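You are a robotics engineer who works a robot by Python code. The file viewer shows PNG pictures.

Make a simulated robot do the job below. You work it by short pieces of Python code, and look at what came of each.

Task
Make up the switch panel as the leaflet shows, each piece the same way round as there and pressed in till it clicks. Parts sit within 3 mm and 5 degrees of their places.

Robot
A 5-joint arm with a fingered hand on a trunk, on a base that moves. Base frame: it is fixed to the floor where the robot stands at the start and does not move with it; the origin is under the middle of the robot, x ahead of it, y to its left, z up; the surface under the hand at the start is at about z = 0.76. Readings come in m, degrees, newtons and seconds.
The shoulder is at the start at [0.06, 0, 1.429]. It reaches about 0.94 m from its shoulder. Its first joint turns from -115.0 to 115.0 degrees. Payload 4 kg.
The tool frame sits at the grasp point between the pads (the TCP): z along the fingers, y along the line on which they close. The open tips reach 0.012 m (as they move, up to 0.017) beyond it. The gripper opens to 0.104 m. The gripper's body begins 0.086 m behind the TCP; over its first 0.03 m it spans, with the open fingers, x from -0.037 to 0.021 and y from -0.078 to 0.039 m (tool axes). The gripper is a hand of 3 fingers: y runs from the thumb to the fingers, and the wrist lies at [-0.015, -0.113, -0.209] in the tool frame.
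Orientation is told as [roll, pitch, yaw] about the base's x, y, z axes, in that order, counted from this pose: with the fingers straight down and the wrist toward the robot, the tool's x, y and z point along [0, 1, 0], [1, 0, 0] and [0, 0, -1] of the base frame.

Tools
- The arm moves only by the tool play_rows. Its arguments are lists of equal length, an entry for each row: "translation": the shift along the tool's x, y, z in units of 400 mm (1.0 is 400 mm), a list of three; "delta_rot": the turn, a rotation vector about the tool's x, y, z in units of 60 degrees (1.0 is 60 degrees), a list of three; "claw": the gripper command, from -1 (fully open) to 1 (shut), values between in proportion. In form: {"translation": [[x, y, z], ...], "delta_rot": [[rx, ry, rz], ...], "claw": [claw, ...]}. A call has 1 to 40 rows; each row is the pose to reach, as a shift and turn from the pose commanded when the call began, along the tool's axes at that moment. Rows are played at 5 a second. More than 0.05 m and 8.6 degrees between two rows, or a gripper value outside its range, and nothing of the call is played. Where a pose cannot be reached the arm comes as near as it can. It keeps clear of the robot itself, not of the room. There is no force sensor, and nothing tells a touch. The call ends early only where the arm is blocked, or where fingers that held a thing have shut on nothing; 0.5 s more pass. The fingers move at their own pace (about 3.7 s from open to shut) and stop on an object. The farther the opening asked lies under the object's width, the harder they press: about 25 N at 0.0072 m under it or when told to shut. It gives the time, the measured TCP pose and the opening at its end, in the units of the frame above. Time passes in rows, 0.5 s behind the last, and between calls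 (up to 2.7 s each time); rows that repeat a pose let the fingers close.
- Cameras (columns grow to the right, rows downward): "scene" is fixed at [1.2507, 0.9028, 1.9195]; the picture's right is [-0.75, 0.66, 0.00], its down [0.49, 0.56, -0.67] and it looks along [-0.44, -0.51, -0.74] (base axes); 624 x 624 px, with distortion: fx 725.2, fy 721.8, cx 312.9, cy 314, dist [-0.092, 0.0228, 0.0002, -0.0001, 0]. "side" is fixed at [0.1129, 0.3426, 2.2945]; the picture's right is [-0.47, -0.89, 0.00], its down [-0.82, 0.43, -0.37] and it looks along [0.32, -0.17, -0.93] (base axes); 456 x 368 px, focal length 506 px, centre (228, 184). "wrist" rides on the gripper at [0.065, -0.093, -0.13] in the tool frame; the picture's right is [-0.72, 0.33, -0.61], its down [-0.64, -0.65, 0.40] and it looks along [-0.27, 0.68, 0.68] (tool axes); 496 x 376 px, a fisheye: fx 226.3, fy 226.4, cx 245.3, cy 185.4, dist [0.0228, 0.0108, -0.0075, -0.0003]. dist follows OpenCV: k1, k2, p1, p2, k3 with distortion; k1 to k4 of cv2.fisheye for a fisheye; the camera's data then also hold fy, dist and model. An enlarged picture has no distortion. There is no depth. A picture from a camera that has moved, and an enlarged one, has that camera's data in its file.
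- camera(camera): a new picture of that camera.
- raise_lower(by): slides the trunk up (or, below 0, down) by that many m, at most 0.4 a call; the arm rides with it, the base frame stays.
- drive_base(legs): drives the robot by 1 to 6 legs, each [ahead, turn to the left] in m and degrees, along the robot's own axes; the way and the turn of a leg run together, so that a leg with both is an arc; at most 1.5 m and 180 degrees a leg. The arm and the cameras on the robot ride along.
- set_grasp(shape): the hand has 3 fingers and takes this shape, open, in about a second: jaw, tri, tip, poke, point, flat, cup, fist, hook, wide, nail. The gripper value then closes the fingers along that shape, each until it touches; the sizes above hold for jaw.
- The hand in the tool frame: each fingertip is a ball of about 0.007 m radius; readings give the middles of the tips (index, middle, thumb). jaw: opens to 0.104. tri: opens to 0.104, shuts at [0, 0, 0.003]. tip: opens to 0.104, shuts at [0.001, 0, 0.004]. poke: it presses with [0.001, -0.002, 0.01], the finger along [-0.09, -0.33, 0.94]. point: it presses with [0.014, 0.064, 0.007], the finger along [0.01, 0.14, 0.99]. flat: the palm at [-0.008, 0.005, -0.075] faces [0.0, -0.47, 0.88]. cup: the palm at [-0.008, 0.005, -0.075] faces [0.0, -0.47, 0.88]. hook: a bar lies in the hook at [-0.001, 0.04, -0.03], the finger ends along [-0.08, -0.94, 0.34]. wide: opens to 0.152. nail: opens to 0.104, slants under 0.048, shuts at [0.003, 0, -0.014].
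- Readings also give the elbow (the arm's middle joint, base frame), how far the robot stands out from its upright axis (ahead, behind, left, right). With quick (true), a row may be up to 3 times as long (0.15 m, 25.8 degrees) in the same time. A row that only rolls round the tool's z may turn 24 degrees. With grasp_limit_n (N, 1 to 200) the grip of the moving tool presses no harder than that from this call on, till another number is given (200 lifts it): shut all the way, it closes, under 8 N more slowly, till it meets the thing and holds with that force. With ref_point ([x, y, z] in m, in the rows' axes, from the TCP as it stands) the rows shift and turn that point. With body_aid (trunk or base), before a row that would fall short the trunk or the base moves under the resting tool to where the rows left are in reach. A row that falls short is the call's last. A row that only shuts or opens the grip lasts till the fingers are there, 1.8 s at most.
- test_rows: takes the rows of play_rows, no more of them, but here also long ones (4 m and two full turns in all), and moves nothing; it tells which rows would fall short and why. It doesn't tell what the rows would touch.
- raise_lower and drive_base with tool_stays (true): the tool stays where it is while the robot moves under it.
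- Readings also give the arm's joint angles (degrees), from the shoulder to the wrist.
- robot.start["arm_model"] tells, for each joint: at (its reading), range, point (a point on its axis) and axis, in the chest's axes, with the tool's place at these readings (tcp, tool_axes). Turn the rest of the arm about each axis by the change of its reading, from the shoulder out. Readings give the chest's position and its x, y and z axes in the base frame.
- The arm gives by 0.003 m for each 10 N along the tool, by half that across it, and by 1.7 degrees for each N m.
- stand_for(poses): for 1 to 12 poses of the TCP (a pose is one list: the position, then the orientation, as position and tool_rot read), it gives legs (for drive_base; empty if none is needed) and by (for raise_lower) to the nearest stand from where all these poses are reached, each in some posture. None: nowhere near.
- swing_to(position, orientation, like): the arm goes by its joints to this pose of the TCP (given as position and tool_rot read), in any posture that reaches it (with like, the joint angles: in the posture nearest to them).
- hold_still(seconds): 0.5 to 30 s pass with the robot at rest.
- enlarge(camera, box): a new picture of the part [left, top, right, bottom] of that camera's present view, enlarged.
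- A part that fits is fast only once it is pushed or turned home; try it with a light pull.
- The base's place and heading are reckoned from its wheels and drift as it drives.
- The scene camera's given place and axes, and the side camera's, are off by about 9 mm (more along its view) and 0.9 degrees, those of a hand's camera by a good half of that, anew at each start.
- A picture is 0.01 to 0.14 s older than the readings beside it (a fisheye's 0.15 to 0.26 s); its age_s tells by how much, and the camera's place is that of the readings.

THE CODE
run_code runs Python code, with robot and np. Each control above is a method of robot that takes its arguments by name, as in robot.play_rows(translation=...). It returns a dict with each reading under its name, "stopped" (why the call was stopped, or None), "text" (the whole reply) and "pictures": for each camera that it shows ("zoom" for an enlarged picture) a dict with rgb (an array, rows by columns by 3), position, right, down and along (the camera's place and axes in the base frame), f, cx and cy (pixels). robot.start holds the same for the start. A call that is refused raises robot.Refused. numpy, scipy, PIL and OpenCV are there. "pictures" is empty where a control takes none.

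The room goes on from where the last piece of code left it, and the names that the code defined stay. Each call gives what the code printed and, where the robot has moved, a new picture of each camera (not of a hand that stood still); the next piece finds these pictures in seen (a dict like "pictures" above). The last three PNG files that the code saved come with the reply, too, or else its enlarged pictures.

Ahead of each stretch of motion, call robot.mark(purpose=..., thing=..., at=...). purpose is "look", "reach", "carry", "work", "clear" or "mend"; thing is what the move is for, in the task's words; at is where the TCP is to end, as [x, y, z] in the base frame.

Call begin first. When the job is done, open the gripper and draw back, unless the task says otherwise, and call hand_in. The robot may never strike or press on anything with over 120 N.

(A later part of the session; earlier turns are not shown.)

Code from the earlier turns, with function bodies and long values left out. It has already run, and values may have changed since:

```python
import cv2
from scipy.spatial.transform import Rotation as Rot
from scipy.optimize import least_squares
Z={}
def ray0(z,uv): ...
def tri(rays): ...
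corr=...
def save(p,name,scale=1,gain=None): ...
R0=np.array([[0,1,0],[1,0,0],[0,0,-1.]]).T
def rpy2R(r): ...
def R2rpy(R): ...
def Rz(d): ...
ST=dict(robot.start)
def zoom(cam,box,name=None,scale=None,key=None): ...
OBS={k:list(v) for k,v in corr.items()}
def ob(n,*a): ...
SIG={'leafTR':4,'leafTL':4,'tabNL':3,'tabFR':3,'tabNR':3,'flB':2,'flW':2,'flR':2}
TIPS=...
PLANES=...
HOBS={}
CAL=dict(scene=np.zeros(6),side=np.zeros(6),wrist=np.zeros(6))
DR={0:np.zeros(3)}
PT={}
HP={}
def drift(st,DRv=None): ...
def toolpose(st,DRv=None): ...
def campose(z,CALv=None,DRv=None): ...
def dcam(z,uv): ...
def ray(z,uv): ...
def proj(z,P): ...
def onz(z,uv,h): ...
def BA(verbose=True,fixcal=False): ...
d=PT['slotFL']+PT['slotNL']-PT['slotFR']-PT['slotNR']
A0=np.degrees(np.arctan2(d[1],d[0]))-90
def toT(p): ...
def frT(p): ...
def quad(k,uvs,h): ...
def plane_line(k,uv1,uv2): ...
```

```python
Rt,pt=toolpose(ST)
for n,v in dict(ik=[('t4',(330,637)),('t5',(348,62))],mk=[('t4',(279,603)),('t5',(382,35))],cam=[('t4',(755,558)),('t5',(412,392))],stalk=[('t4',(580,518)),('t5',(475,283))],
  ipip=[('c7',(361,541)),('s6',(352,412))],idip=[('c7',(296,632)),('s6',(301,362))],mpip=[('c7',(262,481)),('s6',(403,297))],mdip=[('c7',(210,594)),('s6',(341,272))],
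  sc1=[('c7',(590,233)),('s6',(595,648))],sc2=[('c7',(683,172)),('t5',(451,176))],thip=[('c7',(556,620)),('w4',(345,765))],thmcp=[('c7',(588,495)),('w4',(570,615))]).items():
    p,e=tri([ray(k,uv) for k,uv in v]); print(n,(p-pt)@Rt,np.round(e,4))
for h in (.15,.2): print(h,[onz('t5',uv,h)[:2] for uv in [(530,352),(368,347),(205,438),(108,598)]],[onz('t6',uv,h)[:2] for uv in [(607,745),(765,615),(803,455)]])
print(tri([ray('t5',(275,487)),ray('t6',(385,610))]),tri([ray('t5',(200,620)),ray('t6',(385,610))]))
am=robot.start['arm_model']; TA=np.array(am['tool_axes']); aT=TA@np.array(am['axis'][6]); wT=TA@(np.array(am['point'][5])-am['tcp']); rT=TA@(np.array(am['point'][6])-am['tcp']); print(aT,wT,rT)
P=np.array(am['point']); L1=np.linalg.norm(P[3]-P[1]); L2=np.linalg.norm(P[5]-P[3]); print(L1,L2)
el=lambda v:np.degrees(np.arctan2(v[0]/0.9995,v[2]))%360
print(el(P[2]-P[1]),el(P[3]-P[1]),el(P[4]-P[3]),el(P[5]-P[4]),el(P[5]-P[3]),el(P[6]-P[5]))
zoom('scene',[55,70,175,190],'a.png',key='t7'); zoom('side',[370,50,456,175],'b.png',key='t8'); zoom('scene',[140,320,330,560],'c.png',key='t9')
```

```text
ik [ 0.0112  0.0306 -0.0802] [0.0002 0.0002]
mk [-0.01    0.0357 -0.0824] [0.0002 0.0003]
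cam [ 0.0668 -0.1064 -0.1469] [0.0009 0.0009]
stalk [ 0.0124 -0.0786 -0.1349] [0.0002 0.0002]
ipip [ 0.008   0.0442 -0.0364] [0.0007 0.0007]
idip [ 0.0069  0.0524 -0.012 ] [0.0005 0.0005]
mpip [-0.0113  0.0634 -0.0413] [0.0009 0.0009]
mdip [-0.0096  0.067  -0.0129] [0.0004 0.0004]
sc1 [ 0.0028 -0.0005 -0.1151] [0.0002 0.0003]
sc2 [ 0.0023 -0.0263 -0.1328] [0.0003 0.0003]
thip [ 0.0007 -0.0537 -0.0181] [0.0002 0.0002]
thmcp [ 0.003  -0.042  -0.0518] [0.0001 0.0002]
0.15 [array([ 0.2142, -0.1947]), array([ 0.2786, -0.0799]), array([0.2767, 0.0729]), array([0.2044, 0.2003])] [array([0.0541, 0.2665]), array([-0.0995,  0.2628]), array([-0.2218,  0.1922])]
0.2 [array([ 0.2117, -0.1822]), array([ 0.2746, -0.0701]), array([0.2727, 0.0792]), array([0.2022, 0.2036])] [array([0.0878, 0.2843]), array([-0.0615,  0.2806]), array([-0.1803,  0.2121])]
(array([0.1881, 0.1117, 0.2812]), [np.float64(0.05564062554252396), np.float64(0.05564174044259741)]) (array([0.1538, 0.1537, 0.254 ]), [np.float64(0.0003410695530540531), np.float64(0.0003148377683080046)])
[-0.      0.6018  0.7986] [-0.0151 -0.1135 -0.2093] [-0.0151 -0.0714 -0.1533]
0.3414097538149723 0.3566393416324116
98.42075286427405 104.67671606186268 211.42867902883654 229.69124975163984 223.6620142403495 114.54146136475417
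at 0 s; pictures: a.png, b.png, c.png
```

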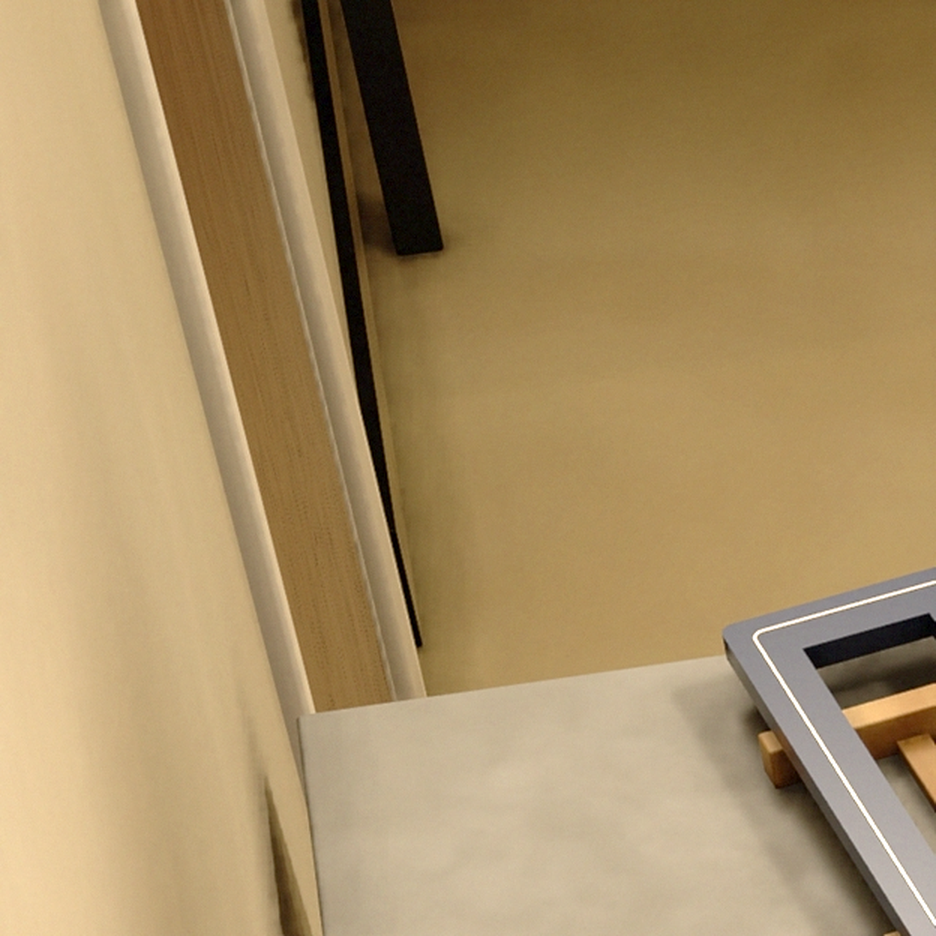

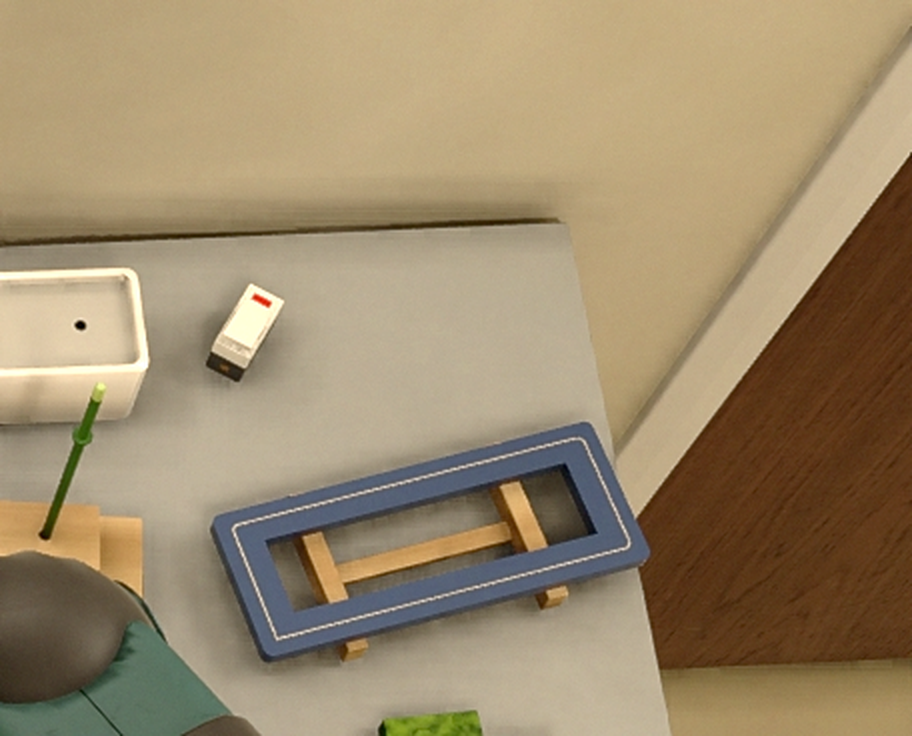

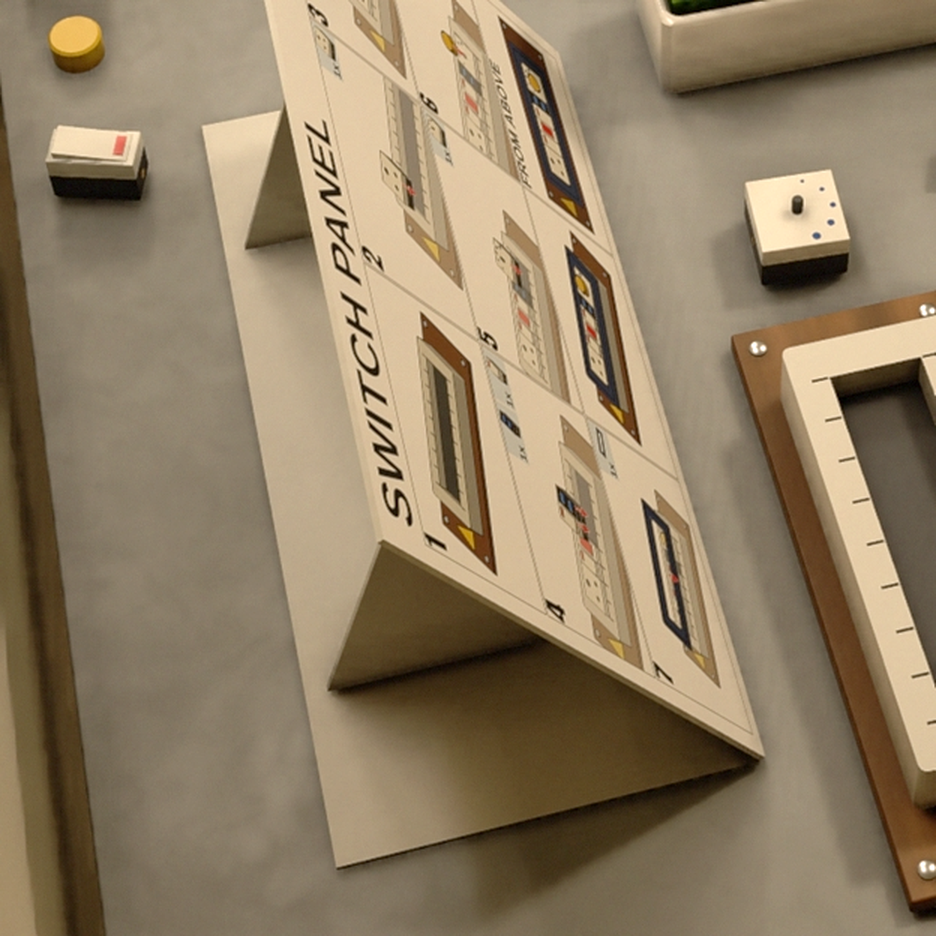

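```python
def lineplane(k,a,b):
    o,d1=ray(k,a);_,d2=ray(k,b);n=np.cross(d1,d2);return n,n@o
n1,c1=lineplane('t8',(912,28),(617,455));n2,c2=lineplane('t7',(103,0),(290,725))
print('wall',toT(np.linalg.solve([n1,n2,[0,0,1]],[c1,c2,.9])),toT(onz('t7',(421,645),0)),toT(onz('t8',(700,668),0)))
print('gusset',toT(onz('t9',(246,249),.762)),toT(onz('t9',(329,689),.762)),'chest',onz('t5',(335,600),1.29))
aT/=np.linalg.norm(aT); TH0=np.degrees(np.arctan2(aT[1],aT[2]))
def Ry(d): return Rot.from_euler('y',d,degrees=True).as_matrix()
def Rx(d): return Rot.from_euler('x',d,degrees=True).as_matrix()
def Rarm(psi,th,phi): return Rz(psi)@Ry(-(th-TH0))@R0@Rot.from_rotvec(aT*np.radians(phi)).as_matrix()
def Rg(g,b=0,al=0): return Rz(g)@Ry(-al)@Rx(b)@R0   # closing azimuth, lean about closing line, fingers' side up
def armang(R,flip=False):
    a=R@aT; psi=np.degrees(np.arctan2(a[1],a[0])); th=np.degrees(np.arccos(-a[2]))
    if flip: psi=(psi+360)%360-180; th=-th
    phi=np.degrees(Rot.from_matrix(Rarm(psi,th,0).T@R).as_rotvec()@aT); return psi,th,phi
def planar(r,dz,th):
    D=np.hypot(r,dz)
    if D>L1+L2: return None
    e=np.degrees(np.arctan2(r,dz)); a1=np.degrees(np.arccos((L1*L1+D*D-L2*L2)/(2*L1*D))); a2=np.degrees(np.arccos((L2*L2+D*D-L1*L1)/(2*L2*D)))
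    e1=e-a1; e2=e+a2; q2=e1-6.29; q4=e2+6.01-q2; q6=(180-th)-q2-q4-.04
    return q2,q4,q6,e1
def cap(a,b,r1,r2=None,n=6):
    t=np.linspace(0,1,n)[:,None]; return np.c_[np.array(a)*(1-t)+np.array(b)*t,r1*(1-t)+(r2 or r1)*t]
def handS(w):
    s=w/2+.007; k=(.059-s)
    it=[.006,s,.003];idp=[.007,s-.002+.1*k,-.012];ip=[.008,.046-.3*k,-.036];mt=[-.011,s,.004];md=[-.01,s+.008+.1*k,-.012];mp=[-.011,.063-.3*k,-.04]
    return np.vstack([cap(it,idp,.007,.010,3),cap(idp,ip,.010,.011,4),cap(ip,[.011,.031,-.08],.011),cap(mt,md,.007,.010,3),cap(md,mp,.010,.011,4),cap(mp,[-.01,.036,-.082],.011),
      cap([0,-s,.002],[0,-s+.003-.15*k,-.018],.008,.012,3),cap([0,-s+.003-.15*k,-.018],[.003,-.042+.2*k,-.052],.012,.013,4),cap([.003,-.042+.2*k,-.052],[.004,-.03,-.095],.015,.018,4),
      cap([-.003,.02,-.088],[-.012,-.04,-.12],.025,.031),cap([-.015,-.058,-.135],wT,.036,.042),cap([.012,-.079,-.135],[.067,-.104,-.145],.008),[[.067,-.105,-.145,.021],[.045,-.105,-.165,.008]]])
TZ=.7588
def box(P,lo,hi):
    q=np.maximum(np.array(lo)-P,P-np.array(hi)); return np.linalg.norm(np.maximum(q,0),axis=1)+np.minimum(q.max(1),0)
def vcyl(P,x,y,z0,z1,r):
    q=np.c_[np.hypot(P[:,0]-x,P[:,1]-y)-r,np.maximum(z0-P[:,2],P[:,2]-z1)]; return np.linalg.norm(np.maximum(q,0),axis=1)+np.minimum(q.max(1),0)
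LU=np.array([.741-.591,0,1.0228-.7643]);LL=np.linalg.norm(LU);LU/=LL;LN=np.array([LU[2],0,-LU[0]])
WALL=.915
OBST=dict(wall=lambda P:WALL-P[:,0],table=lambda P:box(P,[.306,-.298,.72],[.881,1.,TZ]),
 leaflet=lambda P:box(np.c_[(P-[.591,0,.7643])@LU,P[:,1],(P-[.591,0,.7643])@LN],[0,.388,0],[LL,.809,.005]),
 gusset=lambda P:np.maximum(box(P,[.6,.47,TZ],[.77,.73,1.0]),-(P-[.591,0,.7643])@LN),
 pot=lambda P:box(P,[.762,-.028,TZ],[.835,.191,.817]),rack=lambda P:box(P,[.655,.0,TZ],[.72,.275,.805]),
 stem1=lambda P:vcyl(P,.6975,.2411,TZ,.929,.006),stem2=lambda P:vcyl(P,.6828,.1443,TZ,.894,.006),stem3=lambda P:vcyl(P,.6764,.0416,TZ,.965,.006),
 flB=lambda P:vcyl(P,.5076,.395,TZ,.925,.04),flW=lambda P:vcyl(P,.438,.395,TZ,.995,.04),flR=lambda P:vcyl(P,.368,.396,TZ,.96,.04),sample=lambda P:box(P,[.33,.358,TZ],[.548,.433,.825]),
 board=lambda P:box(P,[.42,-.01,TZ],[.72,.33,.78]),leaves=lambda P:box(P,[.45,.02,TZ],[.55,.31,.81]),
 flY=lambda P:vcyl(P,.515,-.068,TZ,.80,.028),flR2=lambda P:vcyl(P,.513,-.133,TZ,.80,.028),grass=lambda P:box(P,[.37,-.195,TZ],[.57,-.138,.774]),
 housing=lambda P:box(P,[.4535,.628,TZ],[.535,.854,.8088]),plate=lambda P:box(P,[.44,.59,TZ],[.549,.892,.771]),
 knob=lambda P:vcyl(P,.8402,.3193,TZ,.775,.014),socket=lambda P:vcyl(P,.8393,.246,TZ,.791,.028),swA=lambda P:vcyl(P,.8378,.4114,TZ,.795,.024),
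 dimmer=lambda P:vcyl(P,.501,.54,TZ,.80,.028),usb=lambda P:vcyl(P,.381,.513,TZ,.791,.024),frame=lambda P:box(P,[.6,-.3,TZ],[.735,-.05,.786]))
def clear(S,skip=(),n=3):
    d={k:float((f(S[:,:3])-S[:,3]).min()) for k,f in OBST.items() if k not in skip}
    return sorted([(round(v*1000),k) for k,v in d.items()])[:n]
def bodyS(R,p,w,sh,flip=False,psi=None,th=None):
    H=handS(w); H=np.c_[H[:,:3]@R.T+p,H[:,3]]; W=p+R@wT
    if psi is None: psi,th,_=armang(R,flip)
    u=Rz(psi)[:,0]; q=planar((W-sh)@u,W[2]-sh[2],th)
    if q is None: return H,None
    E=sh+L1*(u*np.sin(np.radians(q[3]))+np.array([0,0,1])*np.cos(np.radians(q[3])))
    return np.vstack([H,cap(W,E,.045,.06,14),cap(E,sh,.06,.065,10)]),q
def tryg(p,R,w,Xs,zs,skip=(),flip=False):
    psi,th,phi=armang(R,flip); W=p+R@wT; r=(W[0]-Xs)/np.cos(np.radians(psi)); sh=np.array([Xs,W[1]-r*np.sin(np.radians(psi)),zs])
    S,q=bodyS(R,np.array(p),w,sh,flip)
    return 'psi %.1f th %.1f phi %.1f r %.3f shY %.3f'%(psi,th,phi,r,sh[1]),None if q is None else np.round(q[:3]),clear(S,skip)
for b in (-20,-10,0,10,20,25,30,35): print('sock',b,*tryg(np.array([.8393,.246,.788]),Rg(-8.7,b),.062,.12,1.15,('socket','table')))
for b in (20,30,35,40,45,50,55): print('swA',b,*tryg(np.array([.8378,.4114,.785]),Rg(-17,b),.062,.12,1.15,('swA','table')))
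for b in (0,10,15,20,25,30): print('swB',b,*tryg(np.array([.8074,-.09,.788]),Rg(-34.6,b),.062,.12,1.15,('table',)))
```

```text
wall [ 0.8976 -0.4391  0.9   ] [ 0.8901 -1.4161  0.    ] [ 0.9066 -0.657   0.    ]
gusset [0.7723 0.4735 0.762 ] [0.772  0.7248 0.762 ] chest [0.114 0.201 1.29 ]
sock -20 psi -33.1 th 41.4 phi -31.2 r 0.735 shY 0.722 None [(8, 'wall'), (26, 'leaflet'), (48, 'pot')]
sock -10 psi -21.7 th 38.1 phi -16.3 r 0.657 shY 0.527 [82. 42. 18.] [(9, 'wall'), (30, 'stem1'), (44, 'leaflet')]
sock 0 psi -8.7 th 37.0 phi -0.0 r 0.612 shY 0.341 [72. 63.  8.] [(10, 'wall'), (18, 'stem1'), (49, 'pot')]
sock 10 psi 4.3 th 38.1 phi 16.3 r 0.601 shY 0.168 [71. 66.  5.] [(11, 'wall'), (17, 'stem1'), (44, 'pot')]
sock 20 psi 15.7 th 41.4 phi 31.2 r 0.617 shY 0.011 [75. 59.  4.] [(12, 'wall'), (27, 'stem1'), (34, 'pot')]
sock 25 psi 20.6 th 43.6 phi 37.8 r 0.632 shY -0.060 [79. 52.  5.] [(13, 'wall'), (20, 'stem1'), (29, 'pot')]
sock 30 psi 24.9 th 46.2 phi 43.8 r 0.649 shY -0.126 [85. 41.  7.] [(13, 'wall'), (14, 'stem1'), (23, 'stem2')]
sock 35 psi 28.6 th 49.1 phi 49.3 r 0.668 shY -0.187 [98. 17. 16.] [(12, 'stem1'), (12, 'stem3'), (13, 'stem2')]
swA 20 psi 7.4 th 41.4 phi 31.2 r 0.589 shY 0.287 [71. 69. -2.] [(-18, 'leaflet'), (-6, 'gusset'), (19, 'wall')]
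swA 30 psi 16.6 th 46.2 phi 43.8 r 0.600 shY 0.161 [75. 64. -5.] [(7, 'leaflet'), (21, 'gusset'), (21, 'wall')]
swA 35 psi 20.3 th 49.1 phi 49.3 r 0.608 shY 0.107 [78. 59. -6.] [(4, 'leaflet'), (21, 'wall'), (29, 'stem1')]
swA 40 psi 23.5 th 52.3 phi 54.3 r 0.618 shY 0.059 [82. 53. -8.] [(2, 'leaflet'), (14, 'stem1'), (22, 'wall')]
swA 45 psi 26.2 th 55.6 phi 59.0 r 0.627 shY 0.016 [86. 46. -8.] [(1, 'leaflet'), (3, 'stem1'), (23, 'wall')]
swA 50 psi 28.5 th 59.1 phi 63.2 r 0.636 shY -0.021 [92. 38. -8.] [(-6, 'stem1'), (3, 'leaflet'), (23, 'wall')]
swA 55 psi 30.4 th 62.7 phi 67.1 r 0.645 shY -0.054 [100.  24.  -6.] [(-13, 'stem1'), (10, 'leaflet'), (23, 'wall')]
swB 0 psi -34.6 th 37.0 phi -0.0 r 0.711 shY 0.366 None [(27, 'pot'), (32, 'frame'), (43, 'stem3')]
swB 10 psi -21.6 th 38.1 phi 16.3 r 0.608 shY 0.156 [72. 64.  6.] [(31, 'frame'), (31, 'pot'), (51, 'stem3')]
swB 15 psi -15.6 th 39.5 phi 24.0 r 0.576 shY 0.073 [68. 74. -2.] [(31, 'frame'), (32, 'pot'), (51, 'stem3')]
swB 20 psi -10.2 th 41.4 phi 31.2 r 0.554 shY 0.002 [66. 80. -8.] [(30, 'frame'), (32, 'pot'), (53, 'stem3')]
swB 25 psi -5.3 th 43.6 phi 37.8 r 0.538 shY -0.060 [ 66.  84. -13.] [(29, 'frame'), (32, 'pot'), (58, 'stem3')]
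swB 30 psi -1.0 th 46.2 phi 43.8 r 0.527 shY -0.113 [ 66.  86. -18.] [(28, 'frame'), (32, 'pot'), (64, 'stem3')]
at 0 s; pictures: none, as the robot has not moved
```

```python
print([toT(onz('t2',uv,0)) for uv in [(0,327),(85,353),(130,365)]])
for h in (.3,.45,.6): print(h,[toT(onz('t1',uv,h))[:2] for uv in [(72,175),(30,188),(0,205),(0,398),(50,408),(33,425),(72,162)]])
zoom('wrist',[0,60,90,230],'a.png',key='t10'); zoom('scene',[130,540,420,624],'b.png',key='t11'); zoom('side',[0,150,76,235],'c.png',key='t12')
```

```text
[array([0.4403, 1.9899, 0.    ]), array([0.5913, 1.9548, 0.    ]), array([0.6965, 1.9472, 0.    ])]
0.3 [array([0.8714, 1.1971]), array([0.8588, 1.2393]), array([0.841 , 1.2684]), array([0.6295, 1.2451]), array([0.6164, 1.194 ]), array([0.5995, 1.2091]), array([0.8864, 1.1985])]
0.45 [array([0.8024, 1.1334]), array([0.7907, 1.1724]), array([0.7742, 1.1993]), array([0.5788, 1.1778]), array([0.5667, 1.1306]), array([0.551 , 1.1445]), array([0.8162, 1.1347])]
0.6 [array([0.7334, 1.0697]), array([0.7226, 1.1055]), array([0.7075, 1.1302]), array([0.528 , 1.1104]), array([0.5169, 1.0671]), array([0.5025, 1.0799]), array([0.7461, 1.0709])]
at 0 s; pictures: a.png, b.png, c.png
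```

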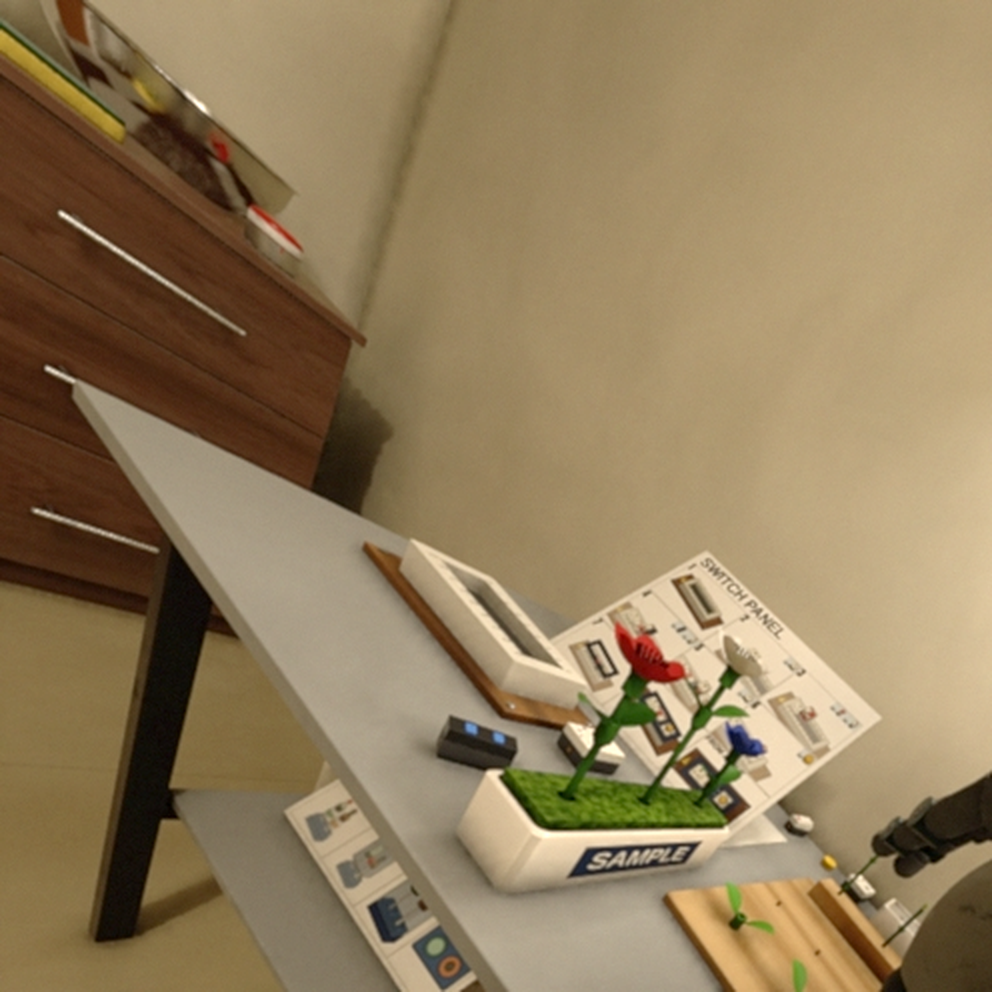

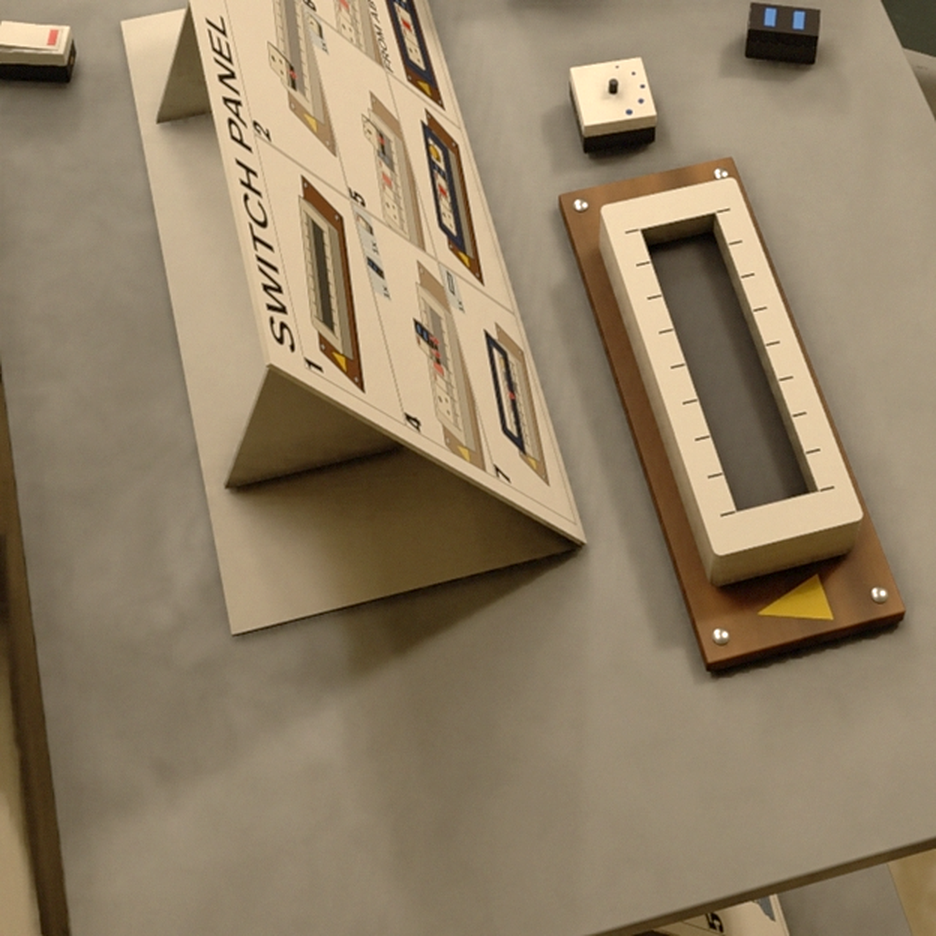

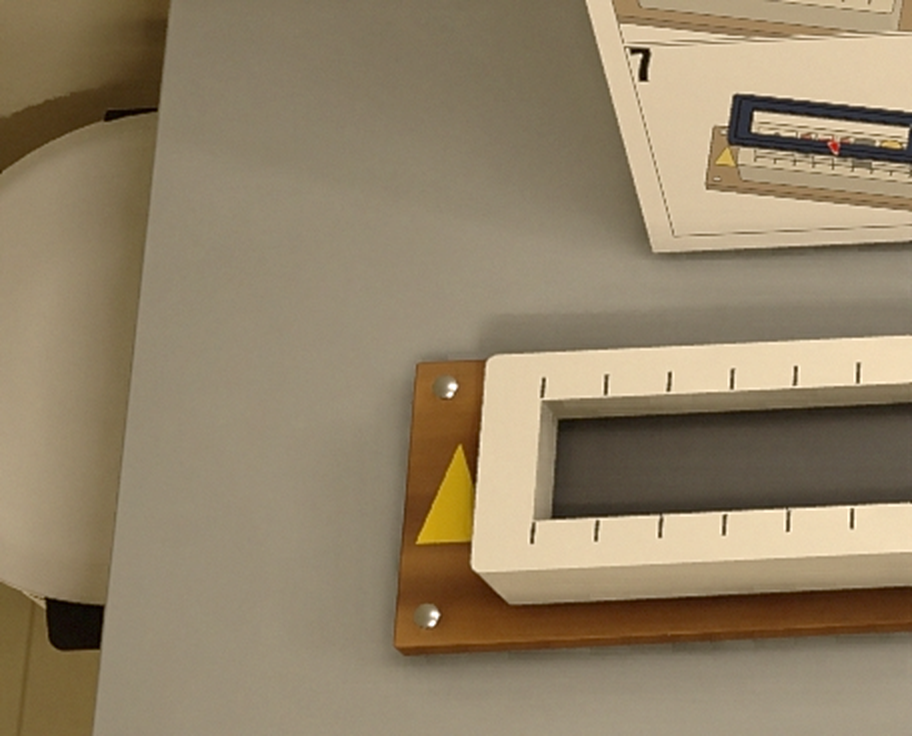

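```python
WALL=.907
def upd(r,new=False):
    global ST
    s={k:v for k,v in r.items() if k!='pictures'}; s['stand']=ST['stand']
    if new:
        Rd,td=drift(ST); c=np.array([*s['robot x, y, heading'][:2],0]); n=max(DR)+1
        DR[n]=np.r_[(Rd@c+td-c)[:2],DR[ST['stand']][2]]; s['stand']=n
    ST=s; show(); return r
def poseT(st=None):
    R,p=toolpose(st or ST); return Rz(-A0)@R,toT(p)
def shT(st=None):
    st=st or ST; Rd,td=drift(st); return toT(Rd@(np.array(st['chest position'])+.06*np.array(st['chest axes'][0]))+td)
def baseT():
    Rd,td=drift(ST); b=ST['robot x, y, heading']; return np.r_[toT(Rd@[b[0],b[1],0]+td)[:2],b[2]+DR[ST['stand']][2]-A0]
def odo(pT):
    Rd,td=drift(ST); return [round(float(v),4) for v in Rd.T@(frT(pT)-td)]
def curang(R=None,p=None):
    if R is None: R,p=poseT()
    W=p+R@wT-shT(); psi=np.degrees(np.arctan2(W[1],W[0])); a=Rz(-psi)@R@aT; th=np.degrees(np.arctan2(a[0],-a[2]))
    return psi,th,np.degrees(Rot.from_matrix(Rarm(psi,th,0).T@R).as_rotvec()@aT)
def gba(R):
    e=R2rpy(R); return np.round([e[2],e[0],-e[1]],2)
def show():
    R,p=poseT(); print('t',ST['time_s'],'stop',ST['stopped'],'p',p,'g,b,al',gba(R),'w',ST['gripper_width'],'q',ST['joint angles'],'base',baseT(),'sh',shT())
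def Rat(p,th,phi,sh=None):
    sh=shT() if sh is None else sh; w=Rarm(0,th,phi)@wT; d=np.array(p)-sh
    psi=np.degrees(np.arctan2(d[1],d[0])+np.arcsin(w[1]/np.hypot(d[0],d[1]))); return Rarm(psi,th,phi),psi
def fit(p,Rd,flip=False,sh=None,wt=(1,1,1)):
    _,th,phi=armang(Rd,flip); f=lambda x:np.degrees(Rot.from_matrix(Rat(p,x[0],x[1],sh)[0]@Rd.T).as_rotvec())
    s=least_squares(lambda x:f(x)*wt,[th,phi]); return s.x[0],s.x[1],f(s.x)
from scipy.ndimage import gaussian_filter1d
CMD=None; WC=.104
def plan(wps,ref='meas',v=.04,va=7.5,blend=.6,vend=None,skip=(),extra=None,chk=True):
    # wps: (x,y,z,th,phi,width); smooth path on the arm's 5-joint manifold
    R,p=poseT() if ref=='meas' else CMD; _,th,phi=curang(R,p); sh=shT()
    K=np.array([[*p,th,phi,WC]]+[list(w) for w in wps],float)
    D=np.vstack([np.linspace(K[i],K[i+1],60,endpoint=False) for i in range(len(K)-1)]+[K[-1:]])
    def cost(D):
        Rs=Rot.from_matrix([Rat(d[:3],d[3],d[4],sh)[0] for d in D]); return np.r_[0,np.cumsum(np.maximum(np.linalg.norm(np.diff(D[:,:3],axis=0),axis=1)/v,np.degrees((Rs[1:]*Rs[:-1].inv()).magnitude())/va)+1e-6)]
    itp=lambda s,c,D:np.array([np.interp(s,c,D[:,j]) for j in range(6)]).T
    c=cost(D); N=300; D=itp(np.linspace(0,c[-1],N),c,D)
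    if len(K)>2 and blend:
        E=np.vstack([2*D[0]-D[:0:-1],D,2*D[-1]-D[-2::-1]]); D=gaussian_filter1d(E,min(blend/c[-1]*N,60),axis=0)[N-1:2*N-1]
    c=cost(D); n=1
    while True:
        i=np.arange(n); st=np.minimum(1,np.minimum((i+1)/2.5,(n-i)/3.))
        if st.sum()>=c[-1]: break
        n+=1
    Q=itp(np.cumsum(st)/st.sum()*c[-1],c,D); rows=dict(translation=[],delta_rot=[],claw=[]); worst={}
    for i,q in enumerate(Q):
        Rq,psi=Rat(q[:3],q[3],q[4],sh)
        rows['translation'].append(((q[:3]-p)@R/.4).tolist()); rows['delta_rot'].append((np.degrees(Rot.from_matrix(R.T@Rq).as_rotvec())/60).tolist()); rows['claw'].append(float(np.clip(1-q[5]/.052,-1,1)))
        if chk:
            S,j=bodyS(Rq,q[:3],max(q[5],.02),sh,psi=psi,th=q[3])
            if extra is not None: S=np.vstack([S,np.r_[q[:3]+Rq@extra[:3],extra[3]]])
            if j is None or j[1]>147 or abs(j[2])>115: print('row',i,'joint?',j)
            for d,k in clear(S,skip):
                if k not in worst or d<worst[k][0]: worst[k]=(d,i)
    if chk: print(n,'rows; clearance',sorted([(v_,k) for k,v_ in worst.items()])[:4])
    return dict(rows=rows,end=(Rq,Q[-1,:3].copy()),w=Q[-1,5],Q=Q)
def test(pl): print(robot.test_rows(**pl['rows'])['text'][:600])
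def go(pl,grip=None,hold=0,**kw):
    global CMD,WC
    rows={k:list(v) for k,v in pl['rows'].items()}; w=pl['w']
    if grip is not None: w=grip; hold=max(hold,1)
    for _ in range(hold):
        rows['translation'].append(rows['translation'][-1]); rows['delta_rot'].append(rows['delta_rot'][-1]); rows['claw'].append(float(1-w/.052))
    r=robot.play_rows(**rows,**kw); CMD=pl['end']; WC=w; upd(r)
    R,p=poseT(); print('err mm',np.round((p-CMD[1])*1000,1),'deg',np.round(np.degrees(Rot.from_matrix(R@CMD[0].T).as_rotvec()),2)); return r
def mark(pu,thing,pT): robot.mark(purpose=pu,thing=thing,at=odo(pT))
def simlegs(legs,b=None):
    b=np.array(baseT() if b is None else b,float); out=[]
    for a,t in legs:
        ch=a*np.sinc(np.radians(t)/2/np.pi); h=np.radians(b[2]+t/2); b=b+[ch*np.cos(h),ch*np.sin(h),t]; out.append(b)
    return np.array(out)
def drive(legs,**kw): return upd(robot.drive_base(legs=[[float(a),float(t)] for a,t in legs],**kw),True)
SOCK=np.array([.8393,.246,.7908])
print(simlegs([[.055,-55]]))
mark('reach','socket module',SOCK)
r=drive([[.055,-55]]); print(r['text'])
```

```text
[[  0.0556  -0.0022 -30.4075]]
t 3.1 stop None p [ 0.3597 -0.1641  0.9556] g,b,al [-32.81   3.    28.4 ] w 0.1037 q [-1.8, 98.4, 0.0, 131.2, 0.0, -115.1, 2.8] base [  0.0563  -0.0041 -32.1075] sh [ 0.1072 -0.0364  1.4293]
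time_s: 3.1
position: [0.2588, -0.2989, 0.9556]
tool_rot: [3.0, -28.4, -57.4]
gripper_width: 0.1037
shape: jaw
fingertips: [[0.0057, 0.0576, 0.0027], [-0.0106, 0.0594, 0.0042], [0.0002, -0.0588, 0.0023]]
joint angles: [-1.8, 98.4, 0.0, 131.2, 0.0, -115.1, 2.8]
elbow: [0.2732, -0.3466, 1.3443]
trunk travel left (down, up): [-0.942, 0.048]
robot x, y, heading: [0.0495, -0.0272, -56.7]
stands out: [0.462, 0.286, 0.326, 0.326]
chest position: [0.0494, -0.0275, 1.4293]
chest axes: [[0.5485, -0.8362, -0.0001], [0.8362, 0.5485, 0.0], [0.0, -0.0001, 1.0]]
at 3 s; pictures: scene, wrist, side
```

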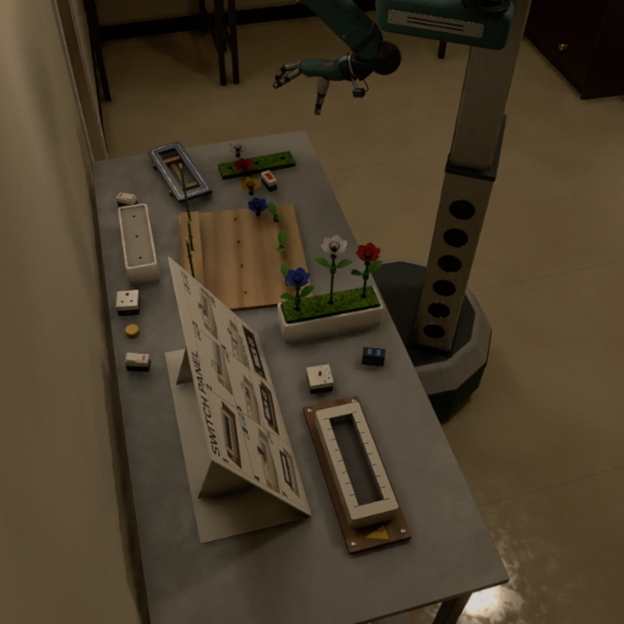

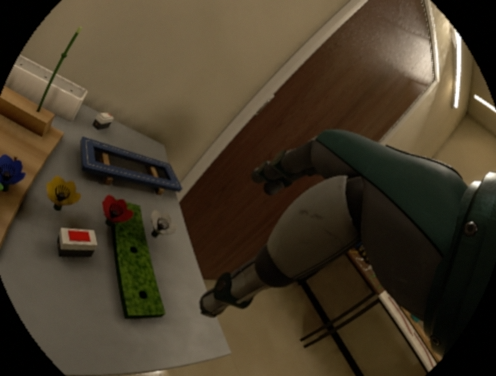

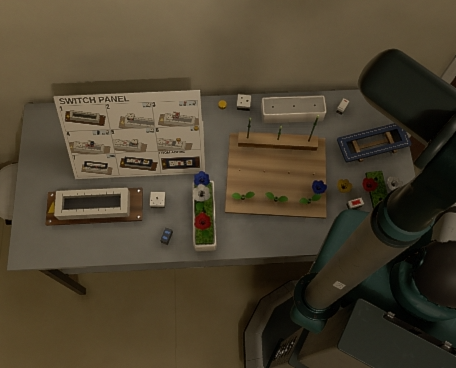

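```python
zoom('wrist',[40,105,190,325],'a.png',key='w10'); zoom('scene',[268,35,372,139],'b.png',key='c10'); zoom('side',[325,165,401,226],'c.png',key='s10')
print(proj('w10',[PT[n] for n in ['lamp1','lamp2','lamp3','lamp4','frFL','frNL','frFR','frNR','hole2','swBred']]))
```

```text
[[365.6732 482.3654]
 [368.8425 540.3253]
 [544.9605 526.5607]
 [535.4323 477.5347]
 [536.6216 193.4026]
 [548.1943 245.796 ]
 [814.0577 272.638 ]
 [834.9786 312.6656]
 [695.3873 530.416 ]
 [595.7584  90.3049]]
at 3 s; pictures: a.png, b.png, c.png
```

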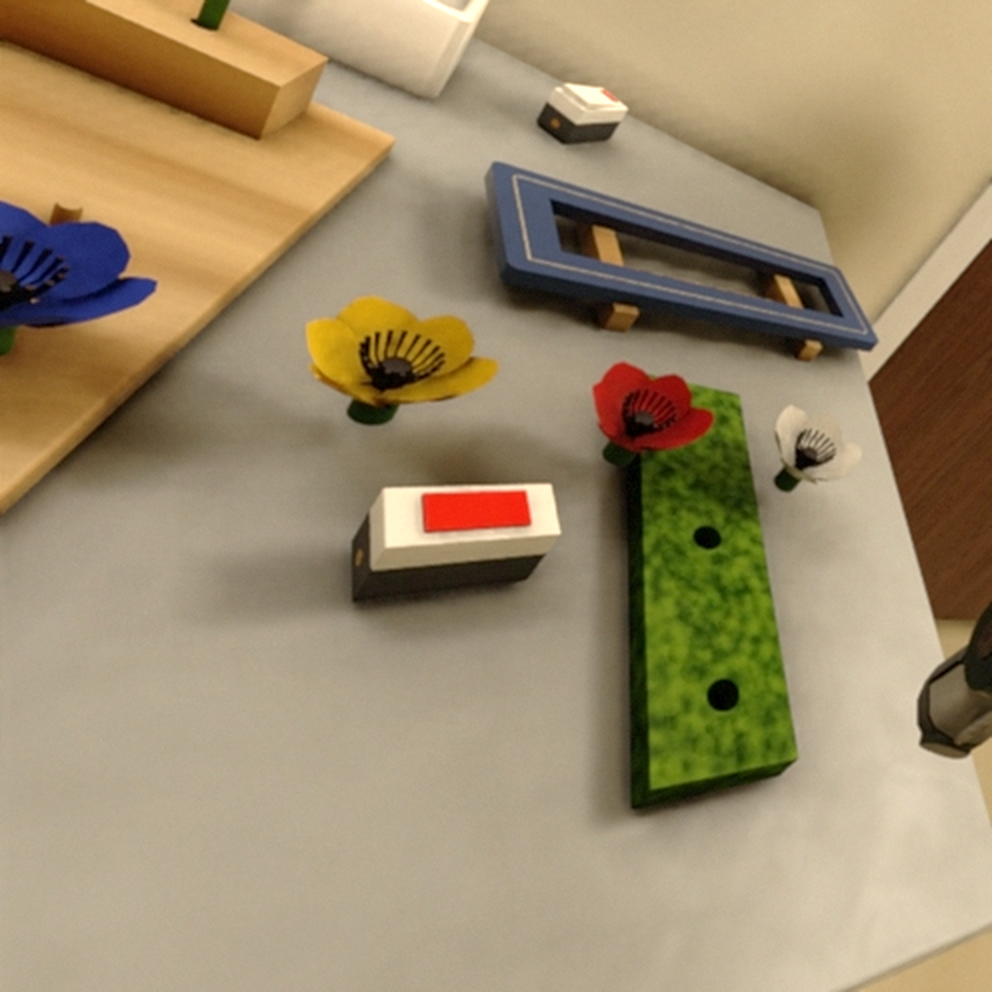

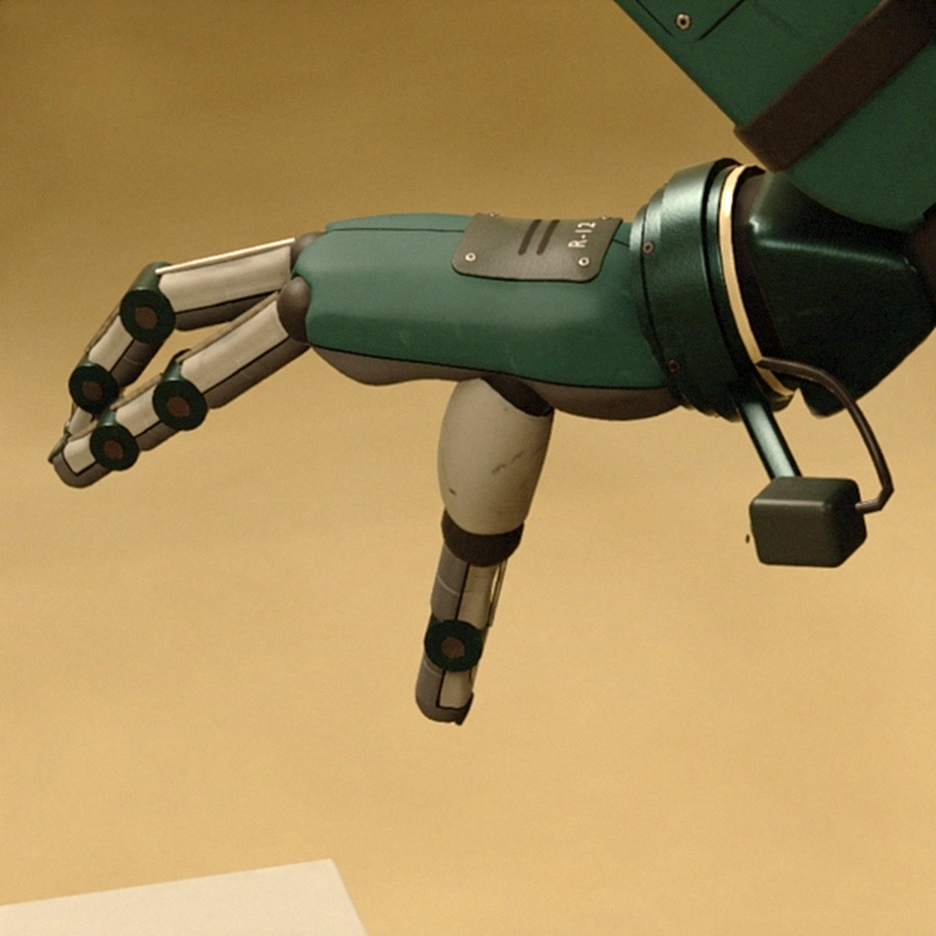

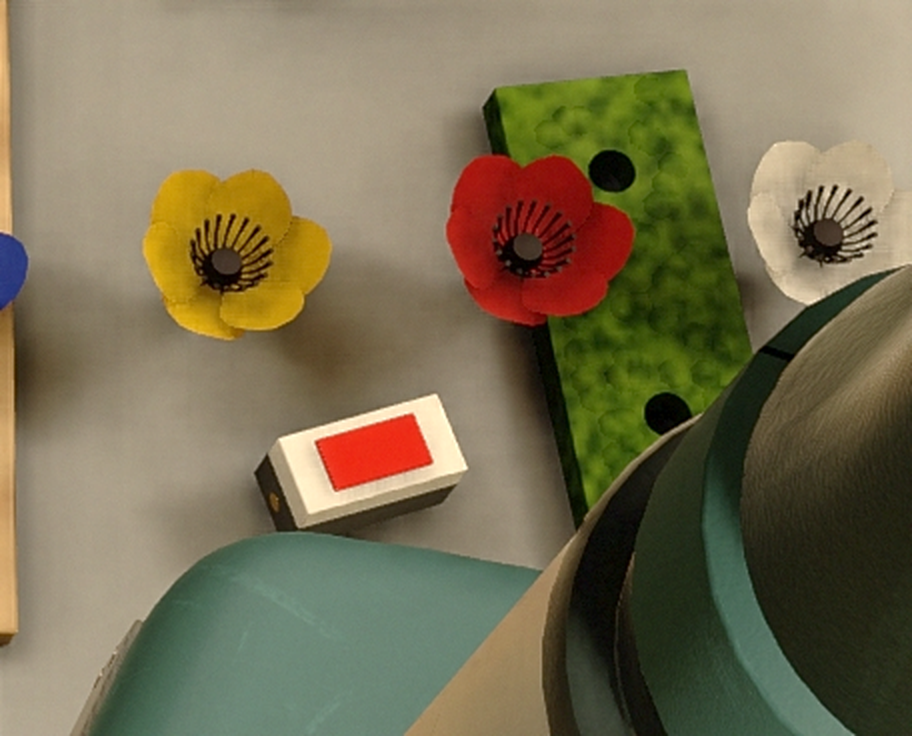

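```python
ob('lamp1','w10',(383,487),'s10',(277,437)); ob('lamp2','w10',(384,547),'s10',(308,515)); ob('lamp3','w10',(560,533),'s10',(467,470)); ob('lamp4','w10',(551,484),'s10',(437,394))
ob('frFL','w10',(551,199)); ob('frNL','w10',(562,252)); ob('frFR','w10',(824,278)); ob('frNR','w10',(844,318)); ob('hole2','w10',(707,537)); ob('swBred','w10',(610,96)); ob('hole3','w10',(722,695),'c3',(697,257))
HOBS['sc1']=[('c7',(590,233)),('s6',(595,648)),('c10',(470,257))]; HOBS['sc2']=[('c7',(683,172)),('t5',(451,176)),('c10',(584,262))]
HP['sc1']=np.array([.0028,-.0005,-.1151]);HP['sc2']=np.array([.0023,-.0263,-.1328])
TIPS=[t for t in TIPS if t[:2] not in [('w4',2),('s6',0)]]+[('c10',0,(81,461),.0008),('c10',2,(444,694),.0008)]
def reA():
    global A0
    d=PT['slotFL']+PT['slotNL']-PT['slotFR']-PT['slotNR']; A0=np.degrees(np.arctan2(d[1],d[0]))-90
BA(); reA(); print(A0,DR,[(n,toT(PT[n])) for n in ['slotFL','slotNR','sockE','leafTR','tabNR','stem1']]); show()
p=np.array([.837,.246,.788])
for b in (22,24,26,28): print(b,fit(p,Rg(-8.7,b,3)))
```

```text
rms mm 0.7037819188311402 [('boardNR', 'w2', np.float64(0.8)), ('stem2', 's7', np.float64(1.1)), ('frNR', 'w2', np.float64(1.1)), ('slotFR', 'w1', np.float64(1.0)), ('lamp1', 's10', np.float64(0.4)), ('lamp2', 'w2', np.float64(0.6))]
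tips [np.float64(0.4), np.float64(0.9), np.float64(0.6), np.float64(0.7), np.float64(0.5), np.float64(0.5), np.float64(0.9), ('sc1', 'c7', np.float64(0.3)), ('sc1', 's6', np.float64(0.2)), ('sc1', 'c10', np.float64(0.3)), ('sc2', 'c7', np.float64(0.3)), ('sc2', 't5', np.float64(0.3)), ('sc2', 'c10', np.float64(0.4))]
{'scene': array([ 0.0008, -0.0045,  0.0043, -1.0205,  0.1471, -1.5908]), 'side': array([ 0.    ,  0.0056,  0.0046, -0.2252,  0.3517, -0.2888]), 'wrist': array([-0.0026,  0.0011,  0.0026, -0.1972,  0.227 ,  0.0688])}
-24.562047630113085 {0: array([0., 0., 0.]), 1: array([ 0.002 , -0.0011,  0.5826])} [('slotFL', array([0.5173, 0.8319, 0.8082])), ('slotNR', array([0.4722, 0.6514, 0.8084])), ('sockE', array([0.839 , 0.2342, 0.7909])), ('leafTR', array([0.7416, 0.3888, 1.0232])), ('tabNR', array([ 0.3056, -0.2992,  0.7587])), ('stem1', array([0.6983, 0.2414, 0.9257]))]
t 3.1 stop None p [ 0.3635 -0.1614  0.9556] g,b,al [-32.26   3.    28.4 ] w 0.1037 q [-1.8, 98.4, 0.0, 131.2, 0.0, -115.1, 2.8] base [  0.0586  -0.0044 -31.5554] sh [ 0.1097 -0.0361  1.4293]
22 (np.float64(44.903886529955486), np.float64(33.76930833878985), array([1.1935, 0.4072, 1.2108]))
24 (np.float64(45.80536738881983), np.float64(34.909764228937476), array([0.2738, 0.0932, 0.2868]))
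26 (np.float64(46.7325239214822), np.float64(36.07298682239313), array([-0.605 , -0.2057, -0.6547]))
28 (np.float64(47.686045067351984), np.float64(37.26005652003064), array([-1.4408, -0.489 , -1.613 ]))
at 3 s; pictures: none, as the robot has not moved
```

```python
SOCK=(quad('s3',[(458,240),(614,255),(601,390),(443,375)],.7909).mean(0)+quad('c1',[(236,241),(247,104),(436,92),(431,229)],.7909).mean(0))/2
pg=SOCK+[-.003,0,-.0054]; th,phi,e=fit(pg,Rg(-8.7,24.6,3)); print(th,phi,e)
print(tryg(pg,Rg(-8.7,24.6,3),.062,.1097,1.19,('socket','table')))
hov=pg+[-.012,-.003,.29]
pl=plan([[.5,.0,1.05,55,15,.085],[*hov,th,phi,.062]]); test(pl)
mark('reach','socket module',pg); r=go(pl); print(ST['fingertips'])
```

```text
s3 c [0.8404 0.2454 0.7909] e1 0.0447 -99.1 e2 0.0441 171.1
c1 c [0.8404 0.246  0.7909] e1 0.0443 -98.3 e2 0.0448 170.5
46.08078752853819 35.23710881558854 [-0.0073 -0.0025 -0.0077]
('psi 18.8 th 46.1 phi 35.2 r 0.624 shY -0.036', array([85., 48.,  0.]), [(8, 'wall'), (11, 'stem1'), (24, 'stem2')])
18 rows; clearance [((20, 17), 'wall'), ((93, 9), 'stem3'), ((134, 14), 'stem1'), ((146, 17), 'leaflet')]
every row is in reach
fingertips at the last pose, as now bent (base frame): [[0.901, -0.157, 1.077], [0.894, -0.17, 1.069], [0.801, -0.097, 1.069]]
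t 7.2 stop None p [0.8256 0.2418 1.0742] g,b,al [-8.76 24.3   2.8 ] w 0.0636 q [-50.2, 75.2, 0.0, 60.3, 0.0, -1.3, 35.1] base [  0.0586  -0.0044 -31.5554] sh [ 0.1098 -0.0357  1.4293]
err mm [ 0.2 -1.  -1.3] deg [-0.26  0.25 -0.14]
[[0.0064, 0.0374, 0.0044], [-0.0109, 0.0376, 0.0038], [0.0001, -0.0393, 0.0037]]
at 7 s; pictures: scene, wrist, side
```

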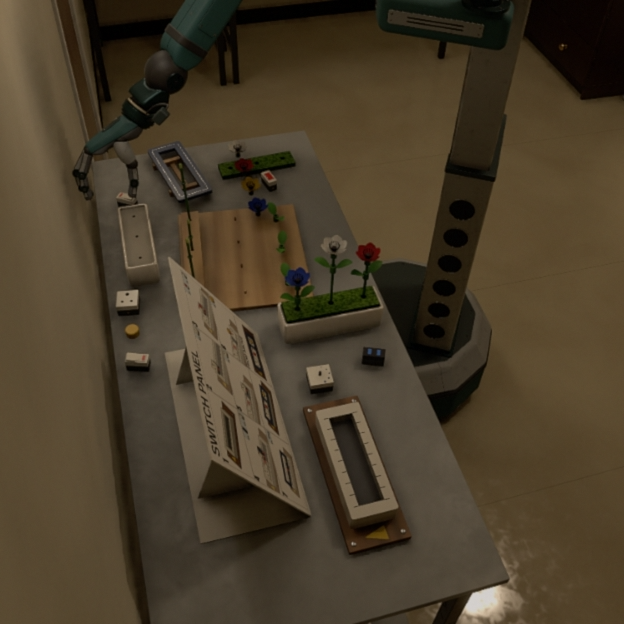

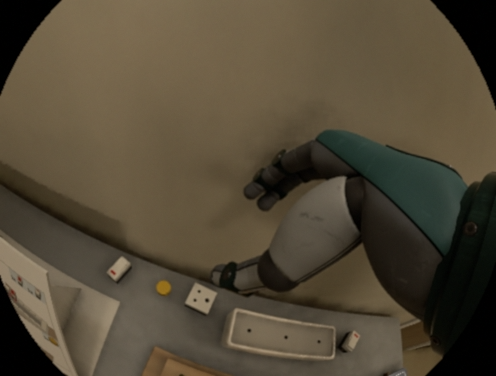

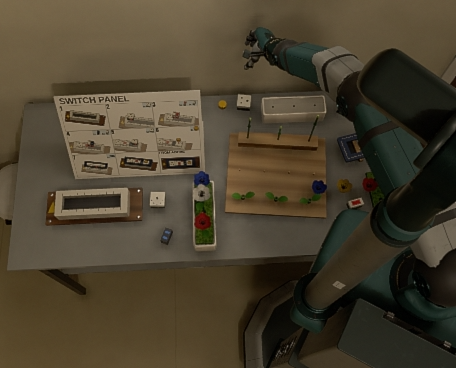

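```python
zoom('wrist',[100,220,230,350],'a.png',key='w11'); zoom('scene',[68,98,172,202],'b.png',key='c11'); zoom('side',[232,15,308,76],'c.png',key='s11')
def tipsW(st=None):
    st=st or ST; R,p=toolpose(st); return p+np.array(st['fingertips'])@R.T
def hpW(n,st=None):
    R,p=toolpose(st or ST); return p+R@HP[n]
print(proj('w11',[PT[n] for n in ['sockE','sock1','sock2','knob','swAred','leafbaseR']]))
for k in ('c11','s11'): print(proj(k,[*tipsW(),hpW('sc1'),hpW('sc2')]))
```

```text
[[834.2525 464.979 ]
 [793.957  410.746 ]
 [766.1368 467.9928]
 [590.2106 402.7248]
 [266.589  352.2829]
 [287.4384 549.1294]]
[[191.7828 866.938 ]
 [202.6546 842.8571]
 [572.8142 848.284 ]
 [316.704  275.8379]
 [438.8372 183.798 ]]
[[190.3216 335.76  ]
 [255.2257 356.646 ]
 [187.0979 619.1197]
 [426.6331 216.2188]
 [458.5923 274.4256]]
at 7 s; pictures: a.png, b.png, c.png
```

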